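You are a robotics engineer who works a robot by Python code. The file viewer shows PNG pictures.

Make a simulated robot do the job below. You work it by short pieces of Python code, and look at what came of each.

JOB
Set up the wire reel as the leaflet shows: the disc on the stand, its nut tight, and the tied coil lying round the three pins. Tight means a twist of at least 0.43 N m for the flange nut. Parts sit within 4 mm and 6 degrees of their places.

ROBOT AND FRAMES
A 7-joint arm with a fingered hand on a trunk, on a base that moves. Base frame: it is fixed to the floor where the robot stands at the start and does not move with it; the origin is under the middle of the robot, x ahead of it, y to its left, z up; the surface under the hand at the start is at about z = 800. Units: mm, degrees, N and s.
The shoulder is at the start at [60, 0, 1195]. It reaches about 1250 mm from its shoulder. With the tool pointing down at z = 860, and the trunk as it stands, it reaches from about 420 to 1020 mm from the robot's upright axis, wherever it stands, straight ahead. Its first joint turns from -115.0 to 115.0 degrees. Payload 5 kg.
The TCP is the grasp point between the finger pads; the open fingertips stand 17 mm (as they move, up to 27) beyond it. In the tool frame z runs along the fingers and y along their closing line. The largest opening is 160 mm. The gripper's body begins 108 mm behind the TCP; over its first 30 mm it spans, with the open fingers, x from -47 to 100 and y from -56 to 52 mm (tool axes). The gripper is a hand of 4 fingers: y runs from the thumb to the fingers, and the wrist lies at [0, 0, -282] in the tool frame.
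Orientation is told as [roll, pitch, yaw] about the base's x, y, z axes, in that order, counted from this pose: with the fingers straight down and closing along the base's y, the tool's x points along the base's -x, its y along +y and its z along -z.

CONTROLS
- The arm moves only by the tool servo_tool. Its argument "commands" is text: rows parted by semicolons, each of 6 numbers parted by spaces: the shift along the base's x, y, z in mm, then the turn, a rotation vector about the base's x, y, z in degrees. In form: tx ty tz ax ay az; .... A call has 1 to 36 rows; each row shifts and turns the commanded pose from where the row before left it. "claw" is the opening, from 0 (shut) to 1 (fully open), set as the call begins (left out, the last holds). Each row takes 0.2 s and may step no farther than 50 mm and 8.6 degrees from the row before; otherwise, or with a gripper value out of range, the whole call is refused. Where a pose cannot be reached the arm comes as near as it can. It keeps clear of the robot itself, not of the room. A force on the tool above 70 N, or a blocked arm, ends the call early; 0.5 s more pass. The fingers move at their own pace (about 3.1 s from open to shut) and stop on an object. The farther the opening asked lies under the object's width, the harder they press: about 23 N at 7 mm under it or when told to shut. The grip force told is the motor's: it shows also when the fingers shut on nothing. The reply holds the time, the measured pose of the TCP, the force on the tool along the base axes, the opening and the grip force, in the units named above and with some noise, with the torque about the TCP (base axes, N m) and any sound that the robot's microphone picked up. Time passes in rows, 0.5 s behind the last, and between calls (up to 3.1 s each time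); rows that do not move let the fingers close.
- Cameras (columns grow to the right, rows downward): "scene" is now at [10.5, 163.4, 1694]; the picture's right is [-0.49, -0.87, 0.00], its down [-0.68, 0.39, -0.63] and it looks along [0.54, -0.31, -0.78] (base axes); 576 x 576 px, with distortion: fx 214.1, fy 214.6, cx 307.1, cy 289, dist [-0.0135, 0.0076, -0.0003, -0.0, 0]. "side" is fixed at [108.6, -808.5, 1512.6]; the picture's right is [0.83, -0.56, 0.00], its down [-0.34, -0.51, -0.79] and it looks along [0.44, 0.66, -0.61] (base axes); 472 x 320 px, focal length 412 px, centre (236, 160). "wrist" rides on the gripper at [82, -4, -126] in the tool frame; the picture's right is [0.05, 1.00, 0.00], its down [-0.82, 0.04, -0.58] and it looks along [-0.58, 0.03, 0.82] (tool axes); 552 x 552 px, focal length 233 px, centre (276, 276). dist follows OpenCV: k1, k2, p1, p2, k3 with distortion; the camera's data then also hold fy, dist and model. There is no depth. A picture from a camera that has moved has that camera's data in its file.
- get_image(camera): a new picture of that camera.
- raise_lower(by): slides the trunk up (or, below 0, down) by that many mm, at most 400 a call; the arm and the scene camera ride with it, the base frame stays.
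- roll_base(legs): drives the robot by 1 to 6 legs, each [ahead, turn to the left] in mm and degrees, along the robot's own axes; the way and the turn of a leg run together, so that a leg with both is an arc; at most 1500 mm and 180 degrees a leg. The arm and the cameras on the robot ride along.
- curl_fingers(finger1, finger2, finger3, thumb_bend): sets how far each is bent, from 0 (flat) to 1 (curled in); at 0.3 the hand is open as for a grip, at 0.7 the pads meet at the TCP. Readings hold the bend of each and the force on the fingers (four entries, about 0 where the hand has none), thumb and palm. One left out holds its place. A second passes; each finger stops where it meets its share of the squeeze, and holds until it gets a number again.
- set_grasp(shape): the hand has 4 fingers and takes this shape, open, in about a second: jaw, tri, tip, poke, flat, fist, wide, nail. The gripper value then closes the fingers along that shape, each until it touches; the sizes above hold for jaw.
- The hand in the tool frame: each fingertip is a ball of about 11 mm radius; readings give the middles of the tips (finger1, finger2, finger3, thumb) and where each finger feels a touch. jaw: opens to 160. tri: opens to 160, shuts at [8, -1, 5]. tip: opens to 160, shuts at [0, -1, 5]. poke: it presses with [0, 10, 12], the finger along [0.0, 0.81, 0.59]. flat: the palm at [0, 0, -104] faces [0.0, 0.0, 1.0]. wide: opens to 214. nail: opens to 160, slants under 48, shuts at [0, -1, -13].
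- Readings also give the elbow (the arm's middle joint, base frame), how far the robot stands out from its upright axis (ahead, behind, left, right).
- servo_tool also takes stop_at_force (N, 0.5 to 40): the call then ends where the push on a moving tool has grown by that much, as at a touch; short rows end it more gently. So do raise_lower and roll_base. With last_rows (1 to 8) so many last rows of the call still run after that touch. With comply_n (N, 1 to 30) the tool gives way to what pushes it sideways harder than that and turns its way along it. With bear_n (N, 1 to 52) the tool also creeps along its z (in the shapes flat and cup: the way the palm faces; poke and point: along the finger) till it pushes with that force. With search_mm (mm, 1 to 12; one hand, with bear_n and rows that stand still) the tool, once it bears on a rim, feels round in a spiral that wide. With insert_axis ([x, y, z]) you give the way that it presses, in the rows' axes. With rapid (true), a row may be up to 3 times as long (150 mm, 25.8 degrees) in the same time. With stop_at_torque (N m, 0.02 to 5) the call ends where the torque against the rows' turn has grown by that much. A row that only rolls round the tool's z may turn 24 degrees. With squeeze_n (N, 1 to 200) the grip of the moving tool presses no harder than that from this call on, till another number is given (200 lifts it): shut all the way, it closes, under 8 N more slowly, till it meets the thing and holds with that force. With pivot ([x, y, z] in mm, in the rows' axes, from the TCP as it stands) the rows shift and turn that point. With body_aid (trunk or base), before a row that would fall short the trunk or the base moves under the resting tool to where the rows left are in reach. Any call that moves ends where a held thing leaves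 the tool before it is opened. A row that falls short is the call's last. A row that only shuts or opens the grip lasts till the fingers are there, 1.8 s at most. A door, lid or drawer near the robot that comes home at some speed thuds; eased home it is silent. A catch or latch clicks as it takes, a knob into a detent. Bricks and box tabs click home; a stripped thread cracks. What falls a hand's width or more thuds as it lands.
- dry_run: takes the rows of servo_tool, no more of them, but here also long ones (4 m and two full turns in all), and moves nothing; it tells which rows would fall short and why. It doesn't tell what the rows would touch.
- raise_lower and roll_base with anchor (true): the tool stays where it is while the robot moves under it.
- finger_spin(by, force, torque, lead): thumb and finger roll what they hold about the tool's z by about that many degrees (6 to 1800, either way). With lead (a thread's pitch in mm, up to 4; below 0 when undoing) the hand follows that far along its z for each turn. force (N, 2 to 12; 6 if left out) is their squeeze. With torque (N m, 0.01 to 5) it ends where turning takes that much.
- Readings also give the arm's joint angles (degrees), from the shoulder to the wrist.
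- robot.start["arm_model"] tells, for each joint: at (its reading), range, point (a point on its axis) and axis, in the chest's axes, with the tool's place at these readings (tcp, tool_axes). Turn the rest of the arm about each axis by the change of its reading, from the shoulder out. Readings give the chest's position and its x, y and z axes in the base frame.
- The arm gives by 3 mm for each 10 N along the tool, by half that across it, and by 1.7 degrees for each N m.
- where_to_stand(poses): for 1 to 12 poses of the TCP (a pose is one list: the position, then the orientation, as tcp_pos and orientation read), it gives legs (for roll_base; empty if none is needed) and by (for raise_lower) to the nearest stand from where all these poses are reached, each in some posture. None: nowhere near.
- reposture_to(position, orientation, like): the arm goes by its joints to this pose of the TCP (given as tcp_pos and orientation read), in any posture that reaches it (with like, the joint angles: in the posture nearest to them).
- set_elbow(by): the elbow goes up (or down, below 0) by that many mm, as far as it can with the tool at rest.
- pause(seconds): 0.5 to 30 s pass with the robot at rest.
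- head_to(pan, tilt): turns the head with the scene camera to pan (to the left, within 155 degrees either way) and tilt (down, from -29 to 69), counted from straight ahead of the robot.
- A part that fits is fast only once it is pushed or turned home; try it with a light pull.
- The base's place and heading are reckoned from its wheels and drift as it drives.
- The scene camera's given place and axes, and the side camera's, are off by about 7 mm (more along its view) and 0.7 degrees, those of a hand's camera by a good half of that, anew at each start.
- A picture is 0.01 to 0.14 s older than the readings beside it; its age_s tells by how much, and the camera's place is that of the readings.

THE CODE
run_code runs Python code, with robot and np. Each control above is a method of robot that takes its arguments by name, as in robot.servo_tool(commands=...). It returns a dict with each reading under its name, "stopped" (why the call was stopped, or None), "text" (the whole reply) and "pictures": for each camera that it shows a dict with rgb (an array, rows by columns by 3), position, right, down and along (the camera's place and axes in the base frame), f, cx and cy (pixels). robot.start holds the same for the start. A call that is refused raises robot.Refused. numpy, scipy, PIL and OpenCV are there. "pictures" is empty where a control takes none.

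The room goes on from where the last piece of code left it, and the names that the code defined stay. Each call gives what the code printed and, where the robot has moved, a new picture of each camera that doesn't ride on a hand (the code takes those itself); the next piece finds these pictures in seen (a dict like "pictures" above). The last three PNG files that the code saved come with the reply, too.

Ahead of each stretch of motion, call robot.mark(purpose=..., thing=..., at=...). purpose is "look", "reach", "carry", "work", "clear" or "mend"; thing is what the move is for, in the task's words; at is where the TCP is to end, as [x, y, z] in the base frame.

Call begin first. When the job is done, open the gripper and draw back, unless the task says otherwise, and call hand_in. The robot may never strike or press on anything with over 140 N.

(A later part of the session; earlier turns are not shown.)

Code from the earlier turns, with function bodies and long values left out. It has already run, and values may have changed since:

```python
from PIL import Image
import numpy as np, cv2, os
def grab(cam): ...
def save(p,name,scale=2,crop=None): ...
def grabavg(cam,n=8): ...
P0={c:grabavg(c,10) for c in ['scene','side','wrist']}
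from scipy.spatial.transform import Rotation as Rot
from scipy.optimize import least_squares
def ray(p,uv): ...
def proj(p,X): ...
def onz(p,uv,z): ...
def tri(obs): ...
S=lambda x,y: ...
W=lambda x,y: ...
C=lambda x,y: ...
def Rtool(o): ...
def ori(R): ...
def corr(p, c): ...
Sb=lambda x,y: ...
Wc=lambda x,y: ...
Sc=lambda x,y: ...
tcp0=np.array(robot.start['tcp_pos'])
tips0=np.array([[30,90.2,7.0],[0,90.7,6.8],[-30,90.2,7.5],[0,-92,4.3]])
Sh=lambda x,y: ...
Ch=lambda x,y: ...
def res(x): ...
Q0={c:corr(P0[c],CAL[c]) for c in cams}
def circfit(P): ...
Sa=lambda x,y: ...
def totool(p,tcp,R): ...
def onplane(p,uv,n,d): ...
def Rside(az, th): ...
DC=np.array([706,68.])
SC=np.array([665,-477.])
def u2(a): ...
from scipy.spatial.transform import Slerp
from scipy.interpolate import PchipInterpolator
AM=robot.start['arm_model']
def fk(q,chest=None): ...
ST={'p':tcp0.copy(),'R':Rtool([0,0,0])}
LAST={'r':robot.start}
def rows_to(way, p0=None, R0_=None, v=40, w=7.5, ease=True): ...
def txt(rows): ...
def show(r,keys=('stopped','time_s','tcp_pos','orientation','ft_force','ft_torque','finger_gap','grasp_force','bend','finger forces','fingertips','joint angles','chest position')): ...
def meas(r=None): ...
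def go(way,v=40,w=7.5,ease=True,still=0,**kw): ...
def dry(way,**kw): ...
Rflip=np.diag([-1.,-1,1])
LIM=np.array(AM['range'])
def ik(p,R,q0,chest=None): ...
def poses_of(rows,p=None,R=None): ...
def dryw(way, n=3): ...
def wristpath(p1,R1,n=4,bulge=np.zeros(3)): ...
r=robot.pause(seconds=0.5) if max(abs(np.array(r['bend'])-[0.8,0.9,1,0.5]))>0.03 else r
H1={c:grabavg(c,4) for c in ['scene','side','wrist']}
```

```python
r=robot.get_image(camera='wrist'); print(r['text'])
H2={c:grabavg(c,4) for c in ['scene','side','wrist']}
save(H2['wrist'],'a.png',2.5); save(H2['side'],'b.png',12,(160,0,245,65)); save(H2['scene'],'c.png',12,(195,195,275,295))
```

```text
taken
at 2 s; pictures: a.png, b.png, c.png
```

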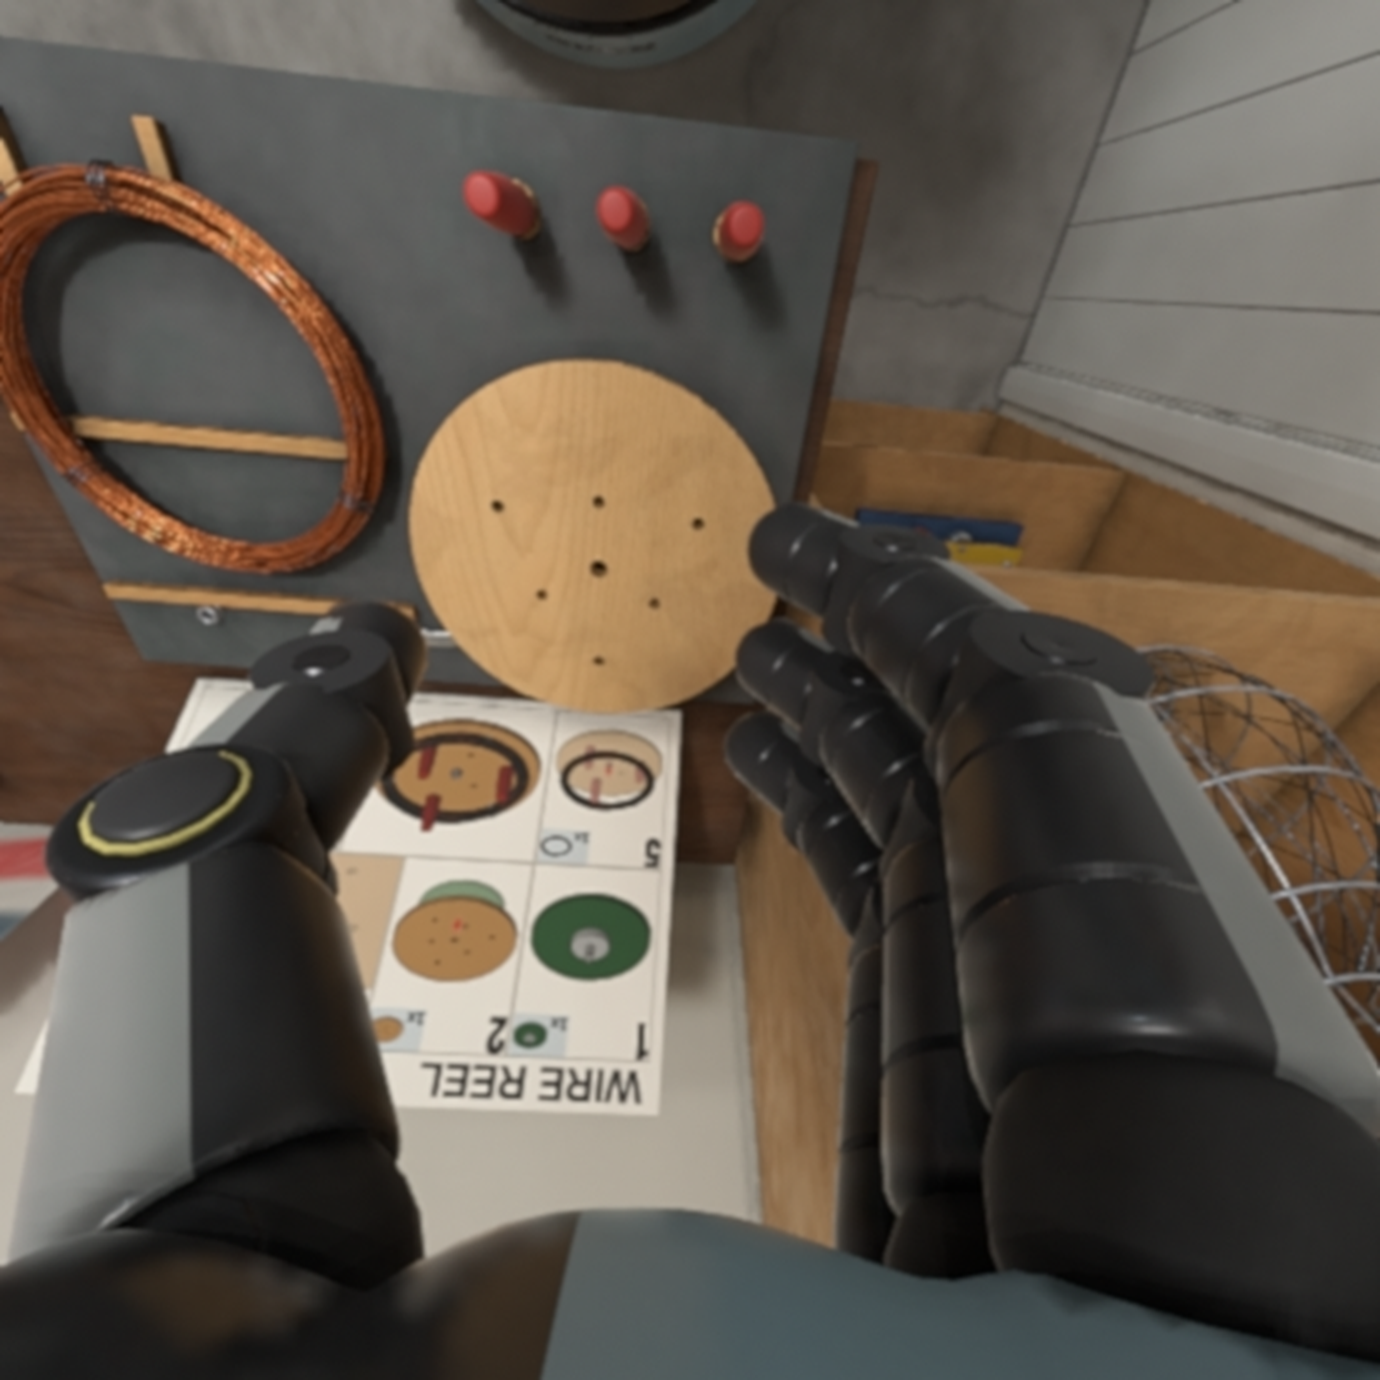

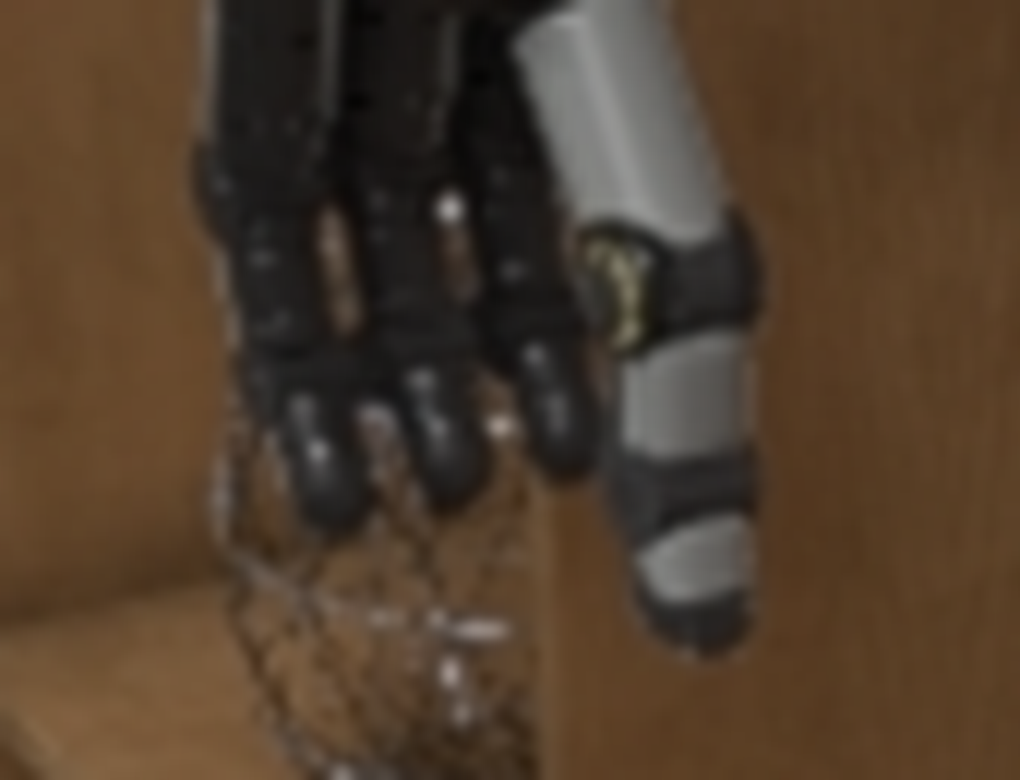

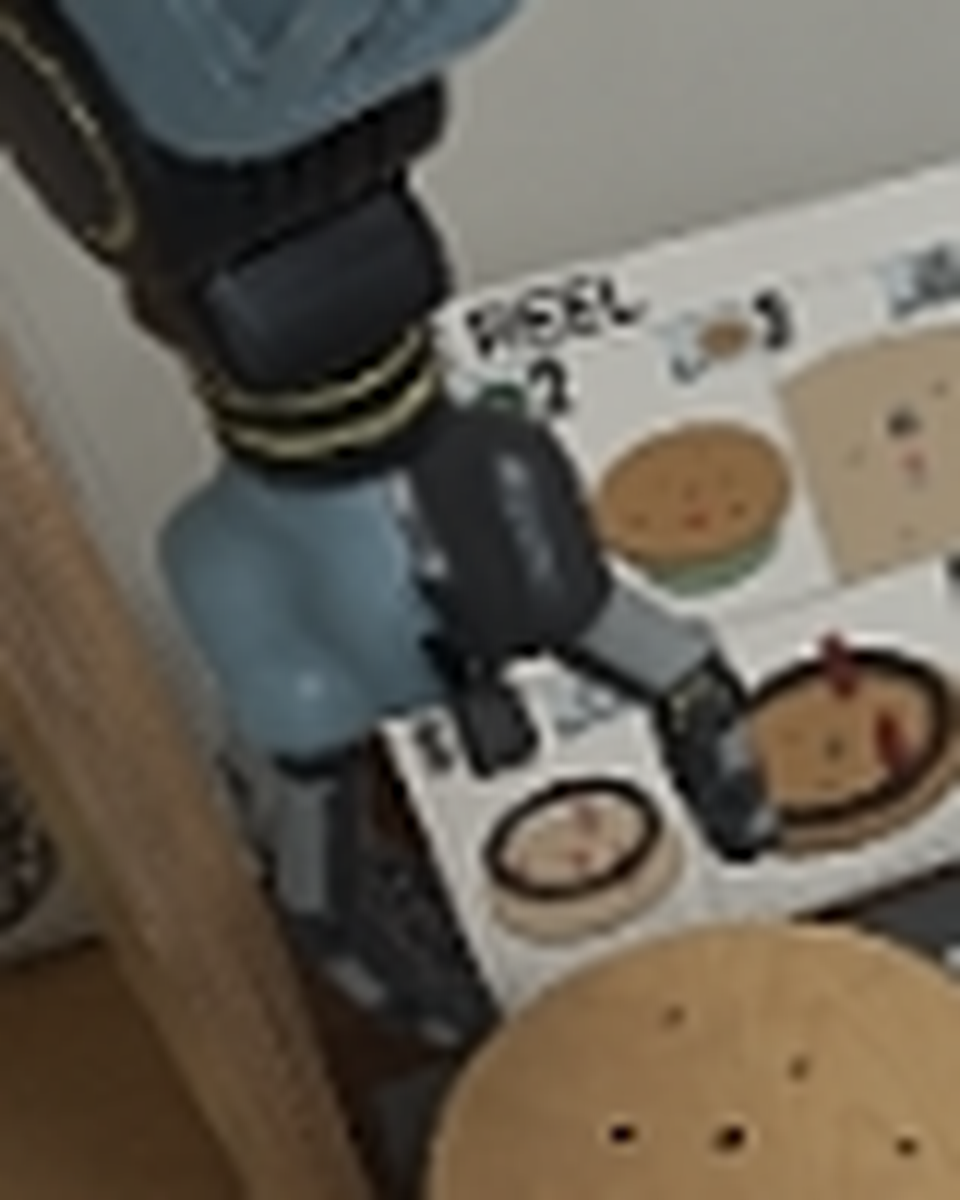

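```python
r=robot.pause(seconds=0.5); show(r)
for _ in range(4):
    if r['bend'][2]>0.96: break
    r=robot.pause(seconds=0.5); show(r)
LAST['r']=r
H2={c:grabavg(c,4) for c in ['scene','side','wrist']}
save(H2['wrist'],'a.png',2.5); save(H2['side'],'b.png',12,(160,0,245,65)); save(H2['scene'],'c.png',12,(195,195,275,295))
```

```text
stopped: None | time_s: 2.3 | tcp_pos: [626.0, 125.3, 1106.6] | orientation: [0.0, 0.0, 0.0] | ft_force: [-0.3, 0.7, -0.2] | ft_torque: [-0.03, -0.02, 0.02] | finger_gap: 58.7 | grasp_force: 0.0 | bend: [0.72, 0.72, 0.72, 0.48] | finger forces: [0.0, 0.0, 0.1, 0.0, 0.0, 0.0] | fingertips: [[30.4, 5.8, 5.2], [-0.1, 5.6, 4.7], [-30.3, 6.4, 5.2], [-0.2, -60.3, 6.2]] | joint angles: [4.9, 19.8, 20.8, 111.8, -9.0, 50.0, -69.4] | chest position: [1.1, 0.9, 1195.5]
  extra {'mean force': [-0.15, -0.3, -0.02]}
stopped: None | time_s: 2.8 | tcp_pos: [626.0, 125.3, 1106.6] | orientation: [0.0, 0.0, 0.0] | ft_force: [-1.7, -0.5, 1.0] | ft_torque: [-0.03, 0.0, -0.01] | finger_gap: 44.5 | grasp_force: 0.1 | bend: [0.76, 0.79, 0.79, 0.5] | finger forces: [0.0, 0.0, 0.0, 0.0, 0.1, 0.0] | fingertips: [[29.8, -2.5, -0.7], [-0.6, -10.1, -4.3], [-30.1, -11.4, -4.7], [-0.4, -53.2, 3.8]] | joint angles: [4.9, 19.8, 20.8, 111.8, -9.0, 50.0, -69.4] | chest position: [1.1, 0.9, 1195.5]
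  extra {'mean force': [0.12, -0.39, 0.3]}
stopped: None | time_s: 3.3 | tcp_pos: [626.0, 125.4, 1106.6] | orientation: [0.0, 0.0, 0.0] | ft_force: [0.0, 0.1, -0.4] | ft_torque: [0.0, 0.05, 0.04] | finger_gap: 41.6 | grasp_force: 0.0 | bend: [0.78, 0.81, 0.84, 0.5] | finger forces: [0.0, 0.0, 0.0, 0.0, 0.0, 0.0] | fingertips: [[29.9, -6.5, -6.5], [-0.6, -14.1, -10.2], [-29.2, -20.0, -14.5], [-0.4, -53.2, 3.8]] | joint angles: [4.9, 19.8, 20.8, 111.8, -9.0, 50.0, -69.4] | chest position: [1.1, 0.9, 1195.5]
  extra {'mean force': [-0.09, 0.19, 0.49]}
stopped: None | time_s: 3.9 | tcp_pos: [626.0, 125.4, 1106.5] | orientation: [0.0, 0.0, 0.0] | ft_force: [0.4, -0.2, -1.0] | ft_torque: [0.0, 0.0, 0.02] | finger_gap: 39.9 | grasp_force: 0.1 | bend: [0.8, 0.84, 0.87, 0.5] | finger forces: [0.1, 0.0, 0.0, 0.0, 0.0, 0.0] | fingertips: [[29.8, -8.6, -10.6], [-0.2, -16.6, -15.8], [-29.9, -23.5, -20.2], [-0.4, -53.2, 3.8]] | joint angles: [4.9, 19.8, 20.8, 111.8, -9.0, 50.0, -69.4] | chest position: [1.1, 0.9, 1195.5]
  extra {'mean force': [0.36, 0.15, -0.13]}
stopped: None | time_s: 4.4 | tcp_pos: [626.0, 125.4, 1106.6] | orientation: [0.0, 0.0, 0.0] | ft_force: [0.0, 1.1, 0.0] | ft_torque: [-0.01, -0.02, 0.01] | finger_gap: 39.9 | grasp_force: 0.0 | bend: [0.8, 0.87, 0.89, 0.5] | finger forces: [0.1, 0.1, 0.1, 0.0, 0.0, 0.0] | fingertips: [[29.8, -8.6, -10.6], [0.0, -20.4, -23.1], [-29.8, -24.9, -25.6], [-0.4, -53.2, 3.8]] | joint angles: [4.9, 19.8, 20.8, 111.8, -9.0, 50.0, -69.4] | chest position: [1.1, 0.9, 1195.5]
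  extra {'mean force': [-0.28, 0.13, 0.1]}
at 4 s; pictures: scene, side, a.png, b.png, c.png
```

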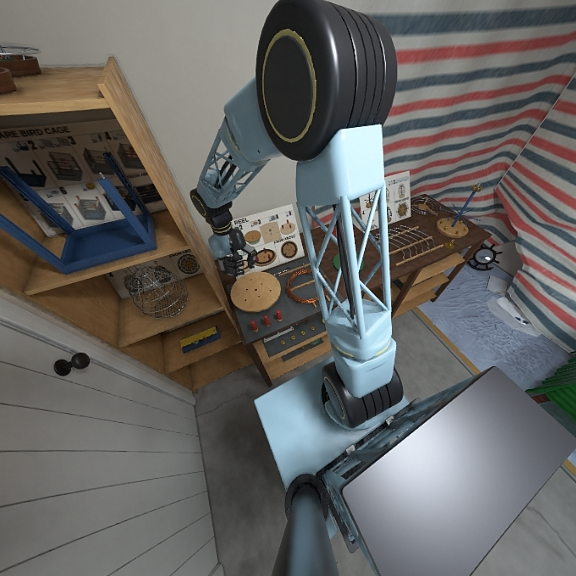

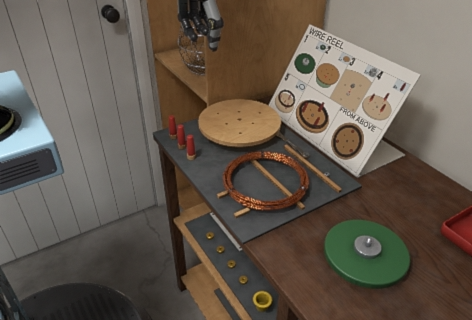

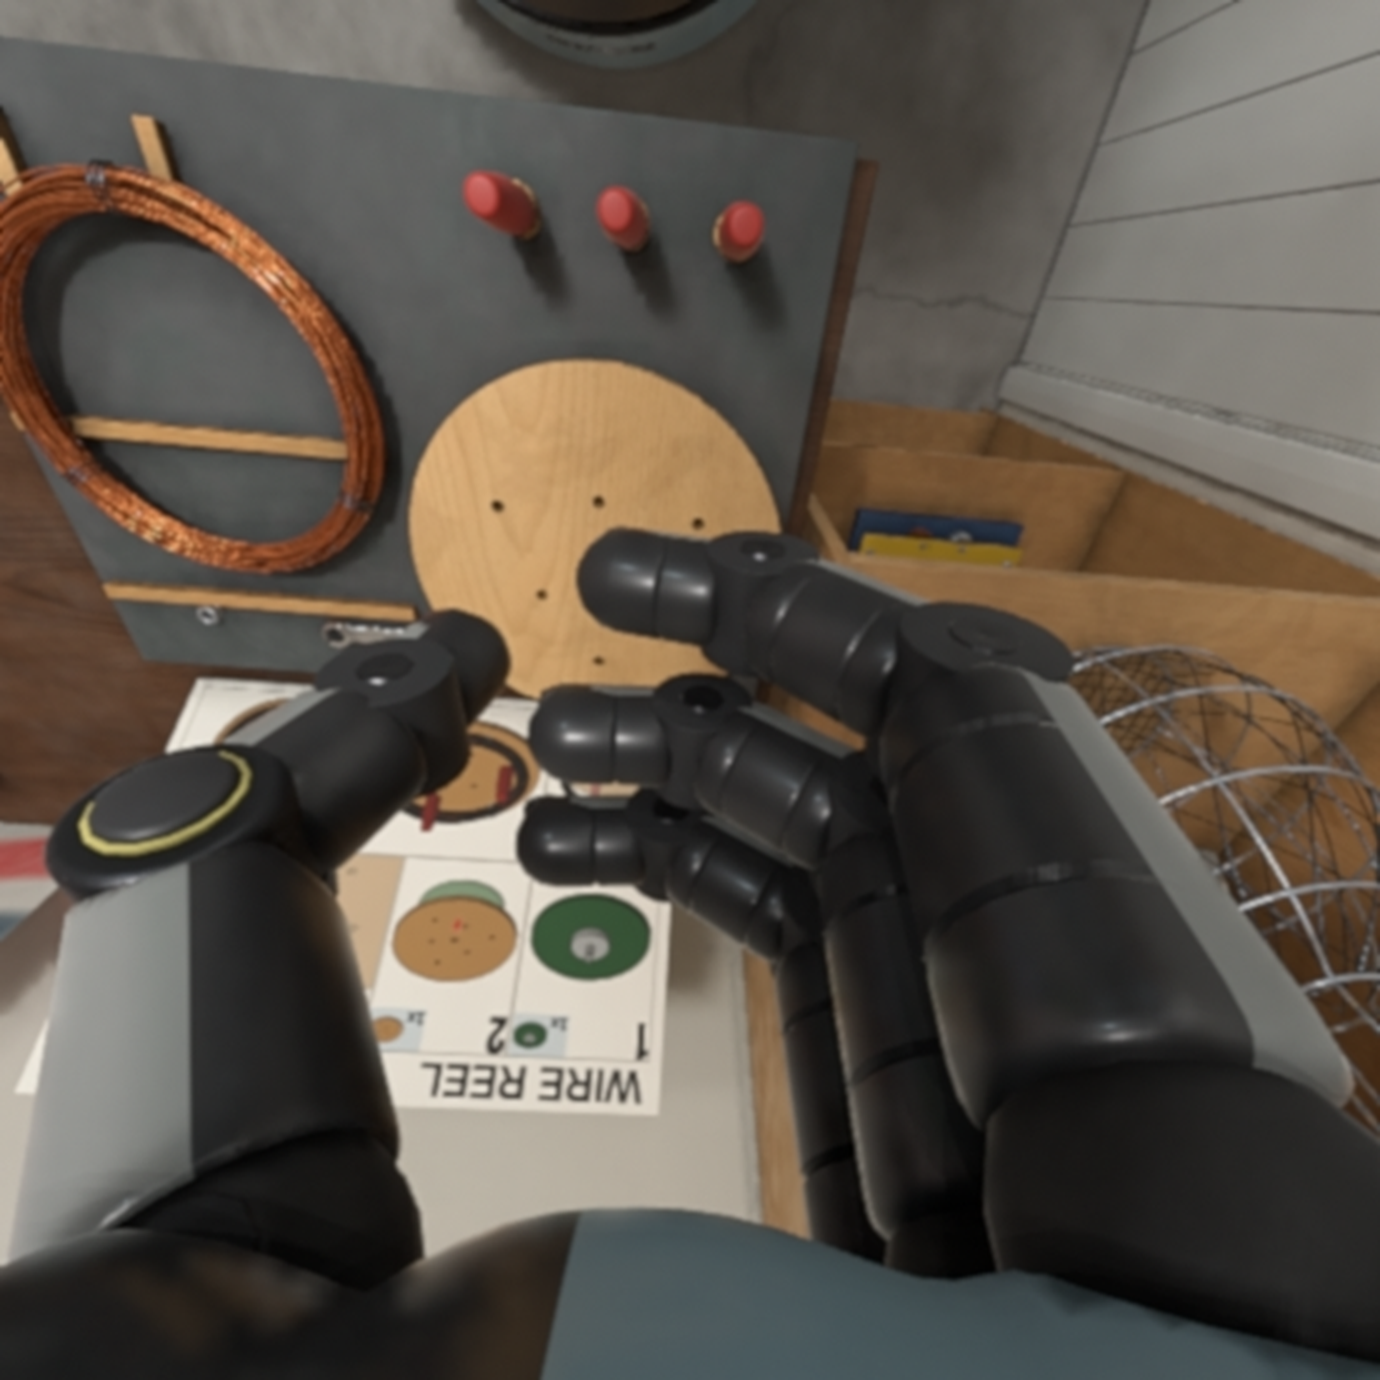

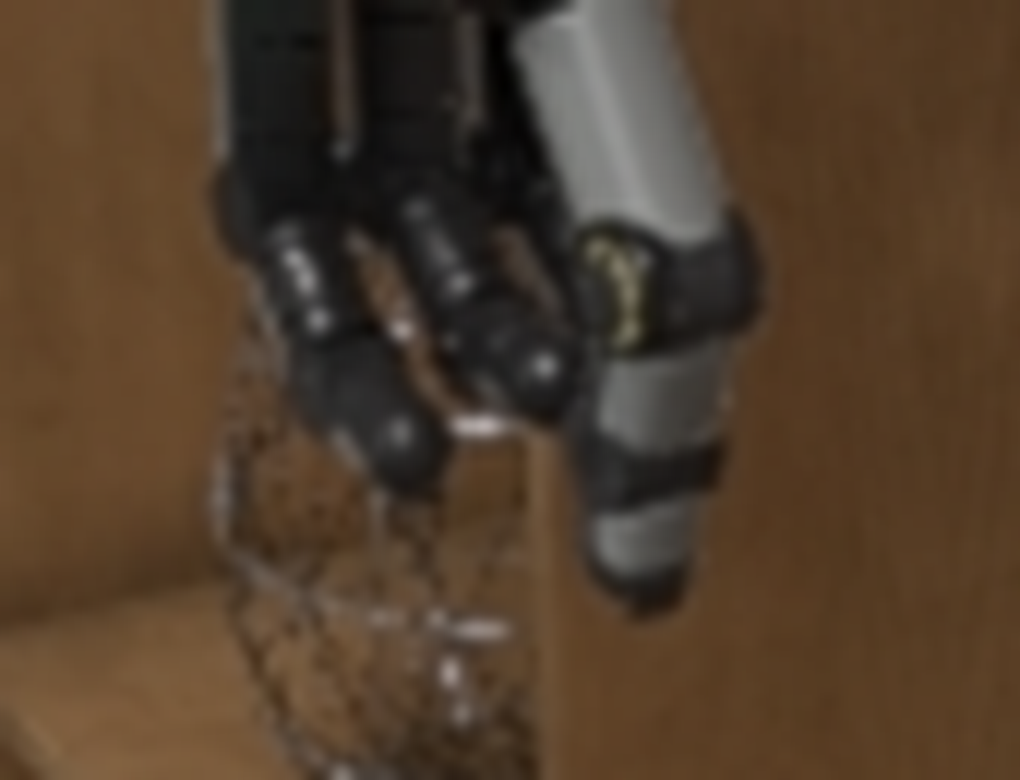

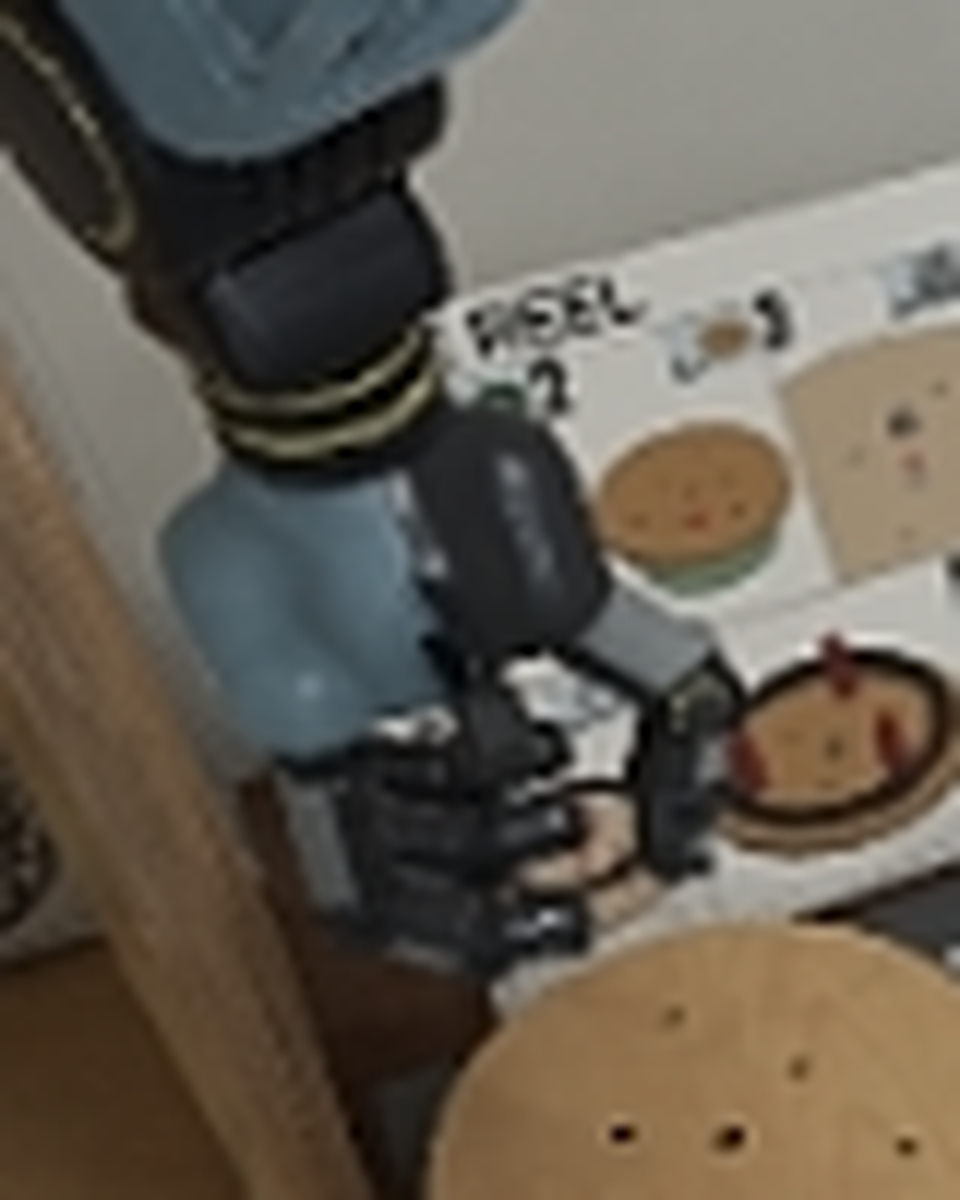

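```python
WT=totool(Q0['wrist'],tcp0,Rtool([0,0,0]))
V=lambda x,y:np.array([x/2.5,y/2.5])
for x in (13,15,17):
    print('th 0.5',x,[onplane(WT,V(*u),[1,0,0],x) for u in [(387,668),(165,795)]])
    print('th 0.3',x,[onplane(WT,W(*u),[1,0,0],x) for u in [(197,529),(158,633)]])
for x in (42,43.5): print('f1 0.8',x,[onplane(WT,V(*u),[1,0,0],x) for u in [(762,549),(985,636)]])
for x in (12,13.5): print('f2 0.87',x,[onplane(WT,V(*u),[1,0,0],x) for u in [(702,697)]])
def sphere_outline(p,X,r,n=40):
    d=X-p['position']; D=np.linalg.norm(d); d/=D; a=np.cross(d,[0.3,0.5,0.8]); a/=np.linalg.norm(a); b=np.cross(d,a)
    t=np.linspace(0,2*np.pi,n); c=X-d*r*r/D; rr=r*np.sqrt(1-r*r/D/D)
    return proj(p,c+rr*(np.outer(np.cos(t),a)+np.outer(np.sin(t),b)))
def overlay(p,curves,name,scale=3,crop=None,pts=()):
    a=p['rgb']; crop=crop or (0,0,a.shape[1],a.shape[0])
    im=np.array(Image.fromarray(a).crop(crop).resize((int((crop[2]-crop[0])*scale),int((crop[3]-crop[1])*scale)),Image.LANCZOS))
    for c in curves:
        cv2.polylines(im,[np.round((np.array(c)-crop[:2])*scale*16).astype(np.int32)],False,(0,255,255),1,cv2.LINE_AA,4)
    for q in pts:
        x,y=np.round((np.array(q)-crop[:2])*scale).astype(int); cv2.drawMarker(im,(int(x),int(y)),(255,0,255),cv2.MARKER_CROSS,14,1)
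    Image.fromarray(im).save(name)
tp=np.array([[30,-8.6,-10.6],[0,-20.4,-23.1],[-30,-24.9,-25.6],[0,-53.2,3.8]])
overlay(H2['wrist'],[sphere_outline(WT,t,11) for t in tp],'a.png',5,(90,190,370,380))
overlay(P0['wrist'],[sphere_outline(WT,t,11) for t in tips0],'b.png',4,(60,190,480,340))
save(H2['wrist'],'c.png',12,(70,225,180,275))
```

```text
th 0.5 13 [array([ 13.  , -64.36, -15.67]), array([ 13.  , -82.69, -53.6 ])]
th 0.3 13 [array([ 13.  , -93.47, -15.49]), array([ 13.  , -78.43, -52.55])]
th 0.5 15 [array([ 15.  , -62.65, -18.6 ]), array([ 15.  , -80.45, -55.45])]
th 0.3 15 [array([ 15.  , -90.93, -18.42]), array([ 15.  , -76.32, -54.43])]
th 0.5 17 [array([ 17.  , -60.93, -21.53]), array([ 17.  , -78.22, -57.29])]
th 0.3 17 [array([ 17.  , -88.39, -21.36]), array([ 17.  , -74.21, -56.31])]
f1 0.8 42 [array([ 42.  ,  11.78, -12.25]), array([ 42.  ,  42.32, -42.57])]
f1 0.8 43.5 [array([ 43.5 ,  11.2 , -16.12]), array([ 43.5 ,  40.62, -45.33])]
f2 0.87 12 [array([ 12.  ,   2.15, -19.78])]
f2 0.87 13.5 [array([ 13.5 ,   2.02, -21.86])]
at 4 s; pictures: a.png, b.png, c.png
```

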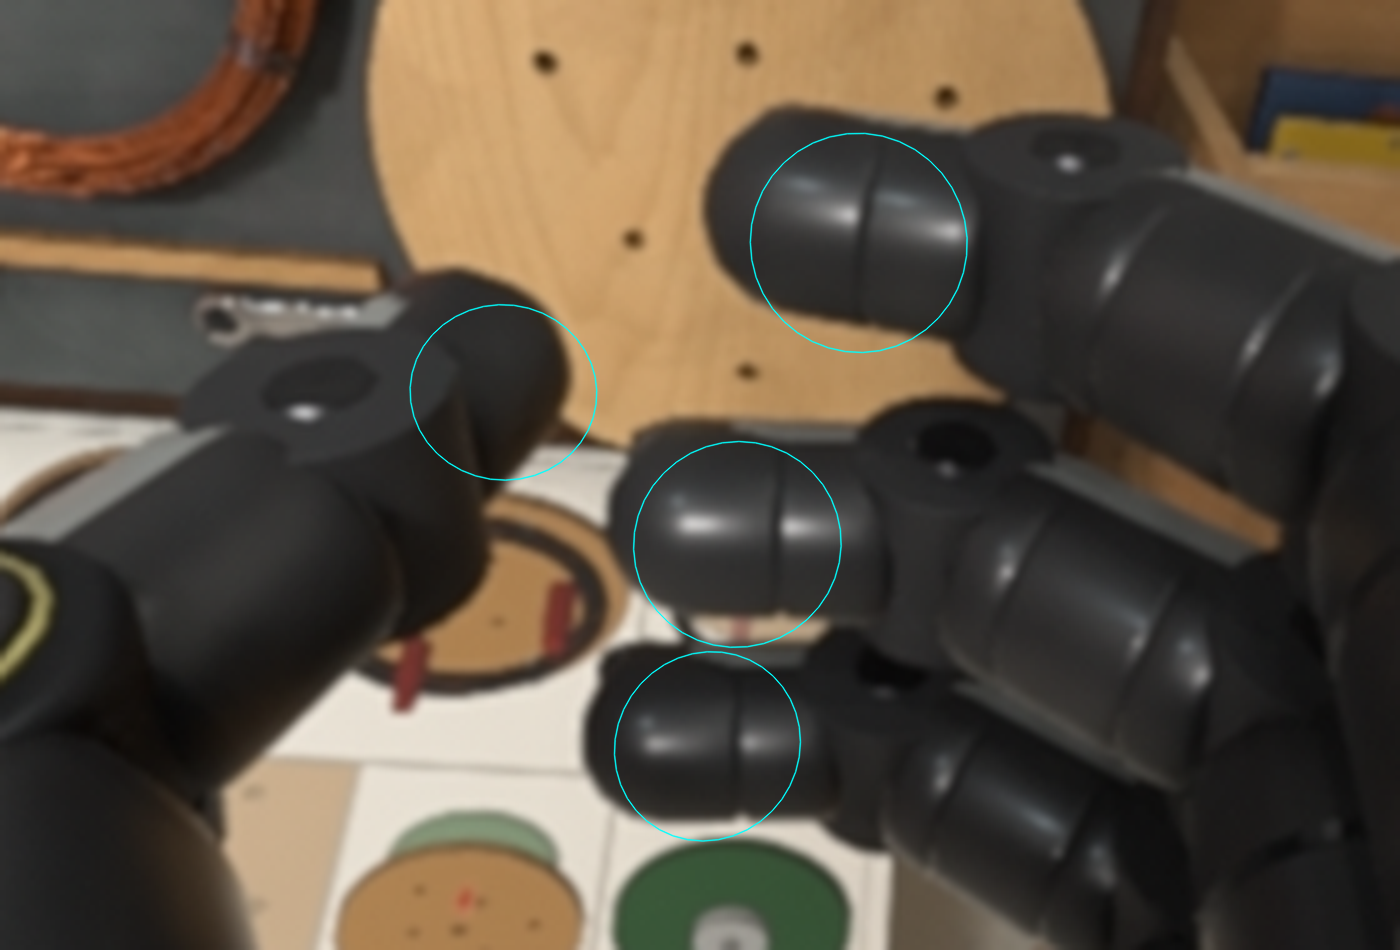

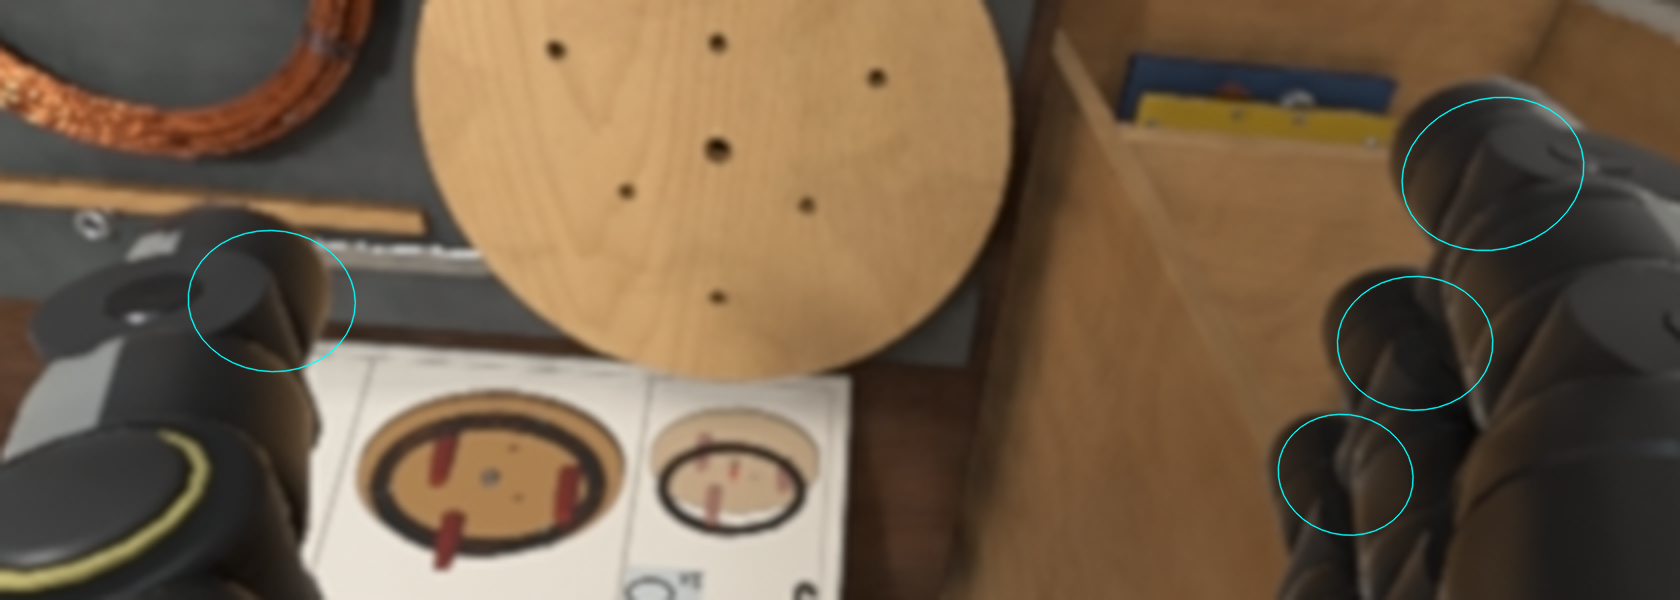

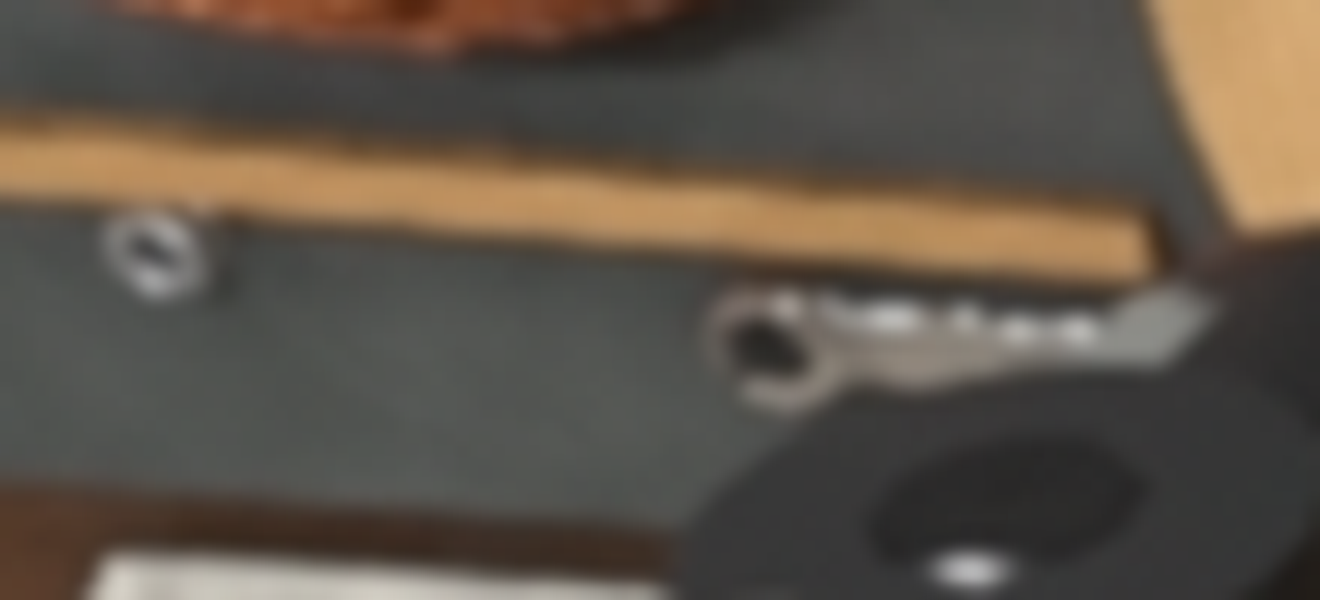

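```python
VIEWS=[dict(name='start',p=P0['wrist'],tcp=tcp0,R=Rtool([0,0,0]))]
def view(name,n=6,cams=()):
    p=grabavg('wrist',n); t,R=meas(); d=dict(name=name,p=p,tcp=t,R=R,r=LAST['r'])
    for c in cams: d[c]=grabavg(c,n)
    VIEWS.append(d); return d
AZ,TH=35,28
Rg=Rside(AZ,TH)@Rflip
Tt=np.array([0,-46,4.])
def tcp_for(r,z,c=DC,R=Rg,az=AZ,T=Tt): return np.r_[c-r*u2(az),z]-R@T
pre=tcp_for(175,895)
way=wristpath(pre,Rg,4,np.array([0,-15,35]))
print([np.round(a) for a,_ in way])
r=dryw(way+[(tcp_for(147,830),None),(tcp_for(92,828),None),(tcp_for(92,960),None),(tcp_for(92,960,SC,Rside(-10,TH)@Rflip,-10),Rside(-10,TH)@Rflip),(tcp_for(92,828,SC,Rside(-10,TH)@Rflip,-10),None)])
if 'every row' in r['text']:
    robot.mark(purpose='reach',thing='disc',at=[float(v) for v in tcp_for(92,828)])
    show(robot.curl_fingers(finger1=0.885,finger2=0.885,finger3=0.885,thumb_bend=0.535))
    go(way,w=6.5)
    v=view('pre',cams=('side','scene'))
    save(v['p'],'a.png',2.5); save(v['side'],'b.png',7,(110,50,300,220))
```

```text
[array([ 606.,  107., 1063.]), array([ 596.,   79., 1025.]), array([589.,  38., 983.]), array([577., -22., 937.])]
every row is in reach
fingertips at the last pose, as now bent (base frame): [[584.0, -432.0, 866.0], [563.0, -459.0, 863.0], [553.0, -488.0, 860.0], [571.0, -460.0, 821.0]]
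stopped: None | time_s: 5.7 | tcp_pos: [626.0, 125.3, 1106.6] | orientation: [0.0, 0.0, 0.0] | ft_force: [-0.1, -0.1, 0.4] | ft_torque: [0.01, 0.04, 0.01] | finger_gap: 32.2 | grasp_force: 0.2 | bend: [0.88, 0.88, 0.88, 0.4] | finger forces: [0.1, 0.0, 0.0, 0.0, 0.1, 0.0] | fingertips: [[30.6, -19.6, -26.6], [0.7, -19.6, -25.9], [-30.4, -19.7, -25.9], [-0.2, -43.0, 2.0]] | joint angles: [4.9, 19.8, 20.8, 111.8, -9.0, 50.0, -69.4] | chest position: [1.1, 0.9, 1195.5]
  extra {'mean force': [0.01, 0.04, 0.18]}
stopped: None | time_s: 9.7 | tcp_pos: [577.9, -21.7, 937.0] | orientation: [62.1, 0.1, -55.0] | ft_force: [-0.4, -0.3, 0.4] | ft_torque: [0.01, -0.03, 0.0] | finger_gap: 25.3 | grasp_force: 0.1 | bend: [0.88, 0.88, 0.88, 0.54] | finger forces: [0.0, 0.0, 0.0, 0.0, 0.1, 0.1] | fingertips: [[30.0, -19.9, -26.4], [0.7, -19.6, -25.9], [-30.4, -19.7, -25.9], [0.0, -34.0, -4.1]] | joint angles: [88.5, 79.8, 63.5, 144.6, 1.2, -20.4, -97.7] | chest position: [1.3, 0.9, 1195.5]
  extra {"joints allow a turn about the tool's z of": [130.0, -160.0]}
at 10 s; pictures: scene, side, a.png, b.png
```

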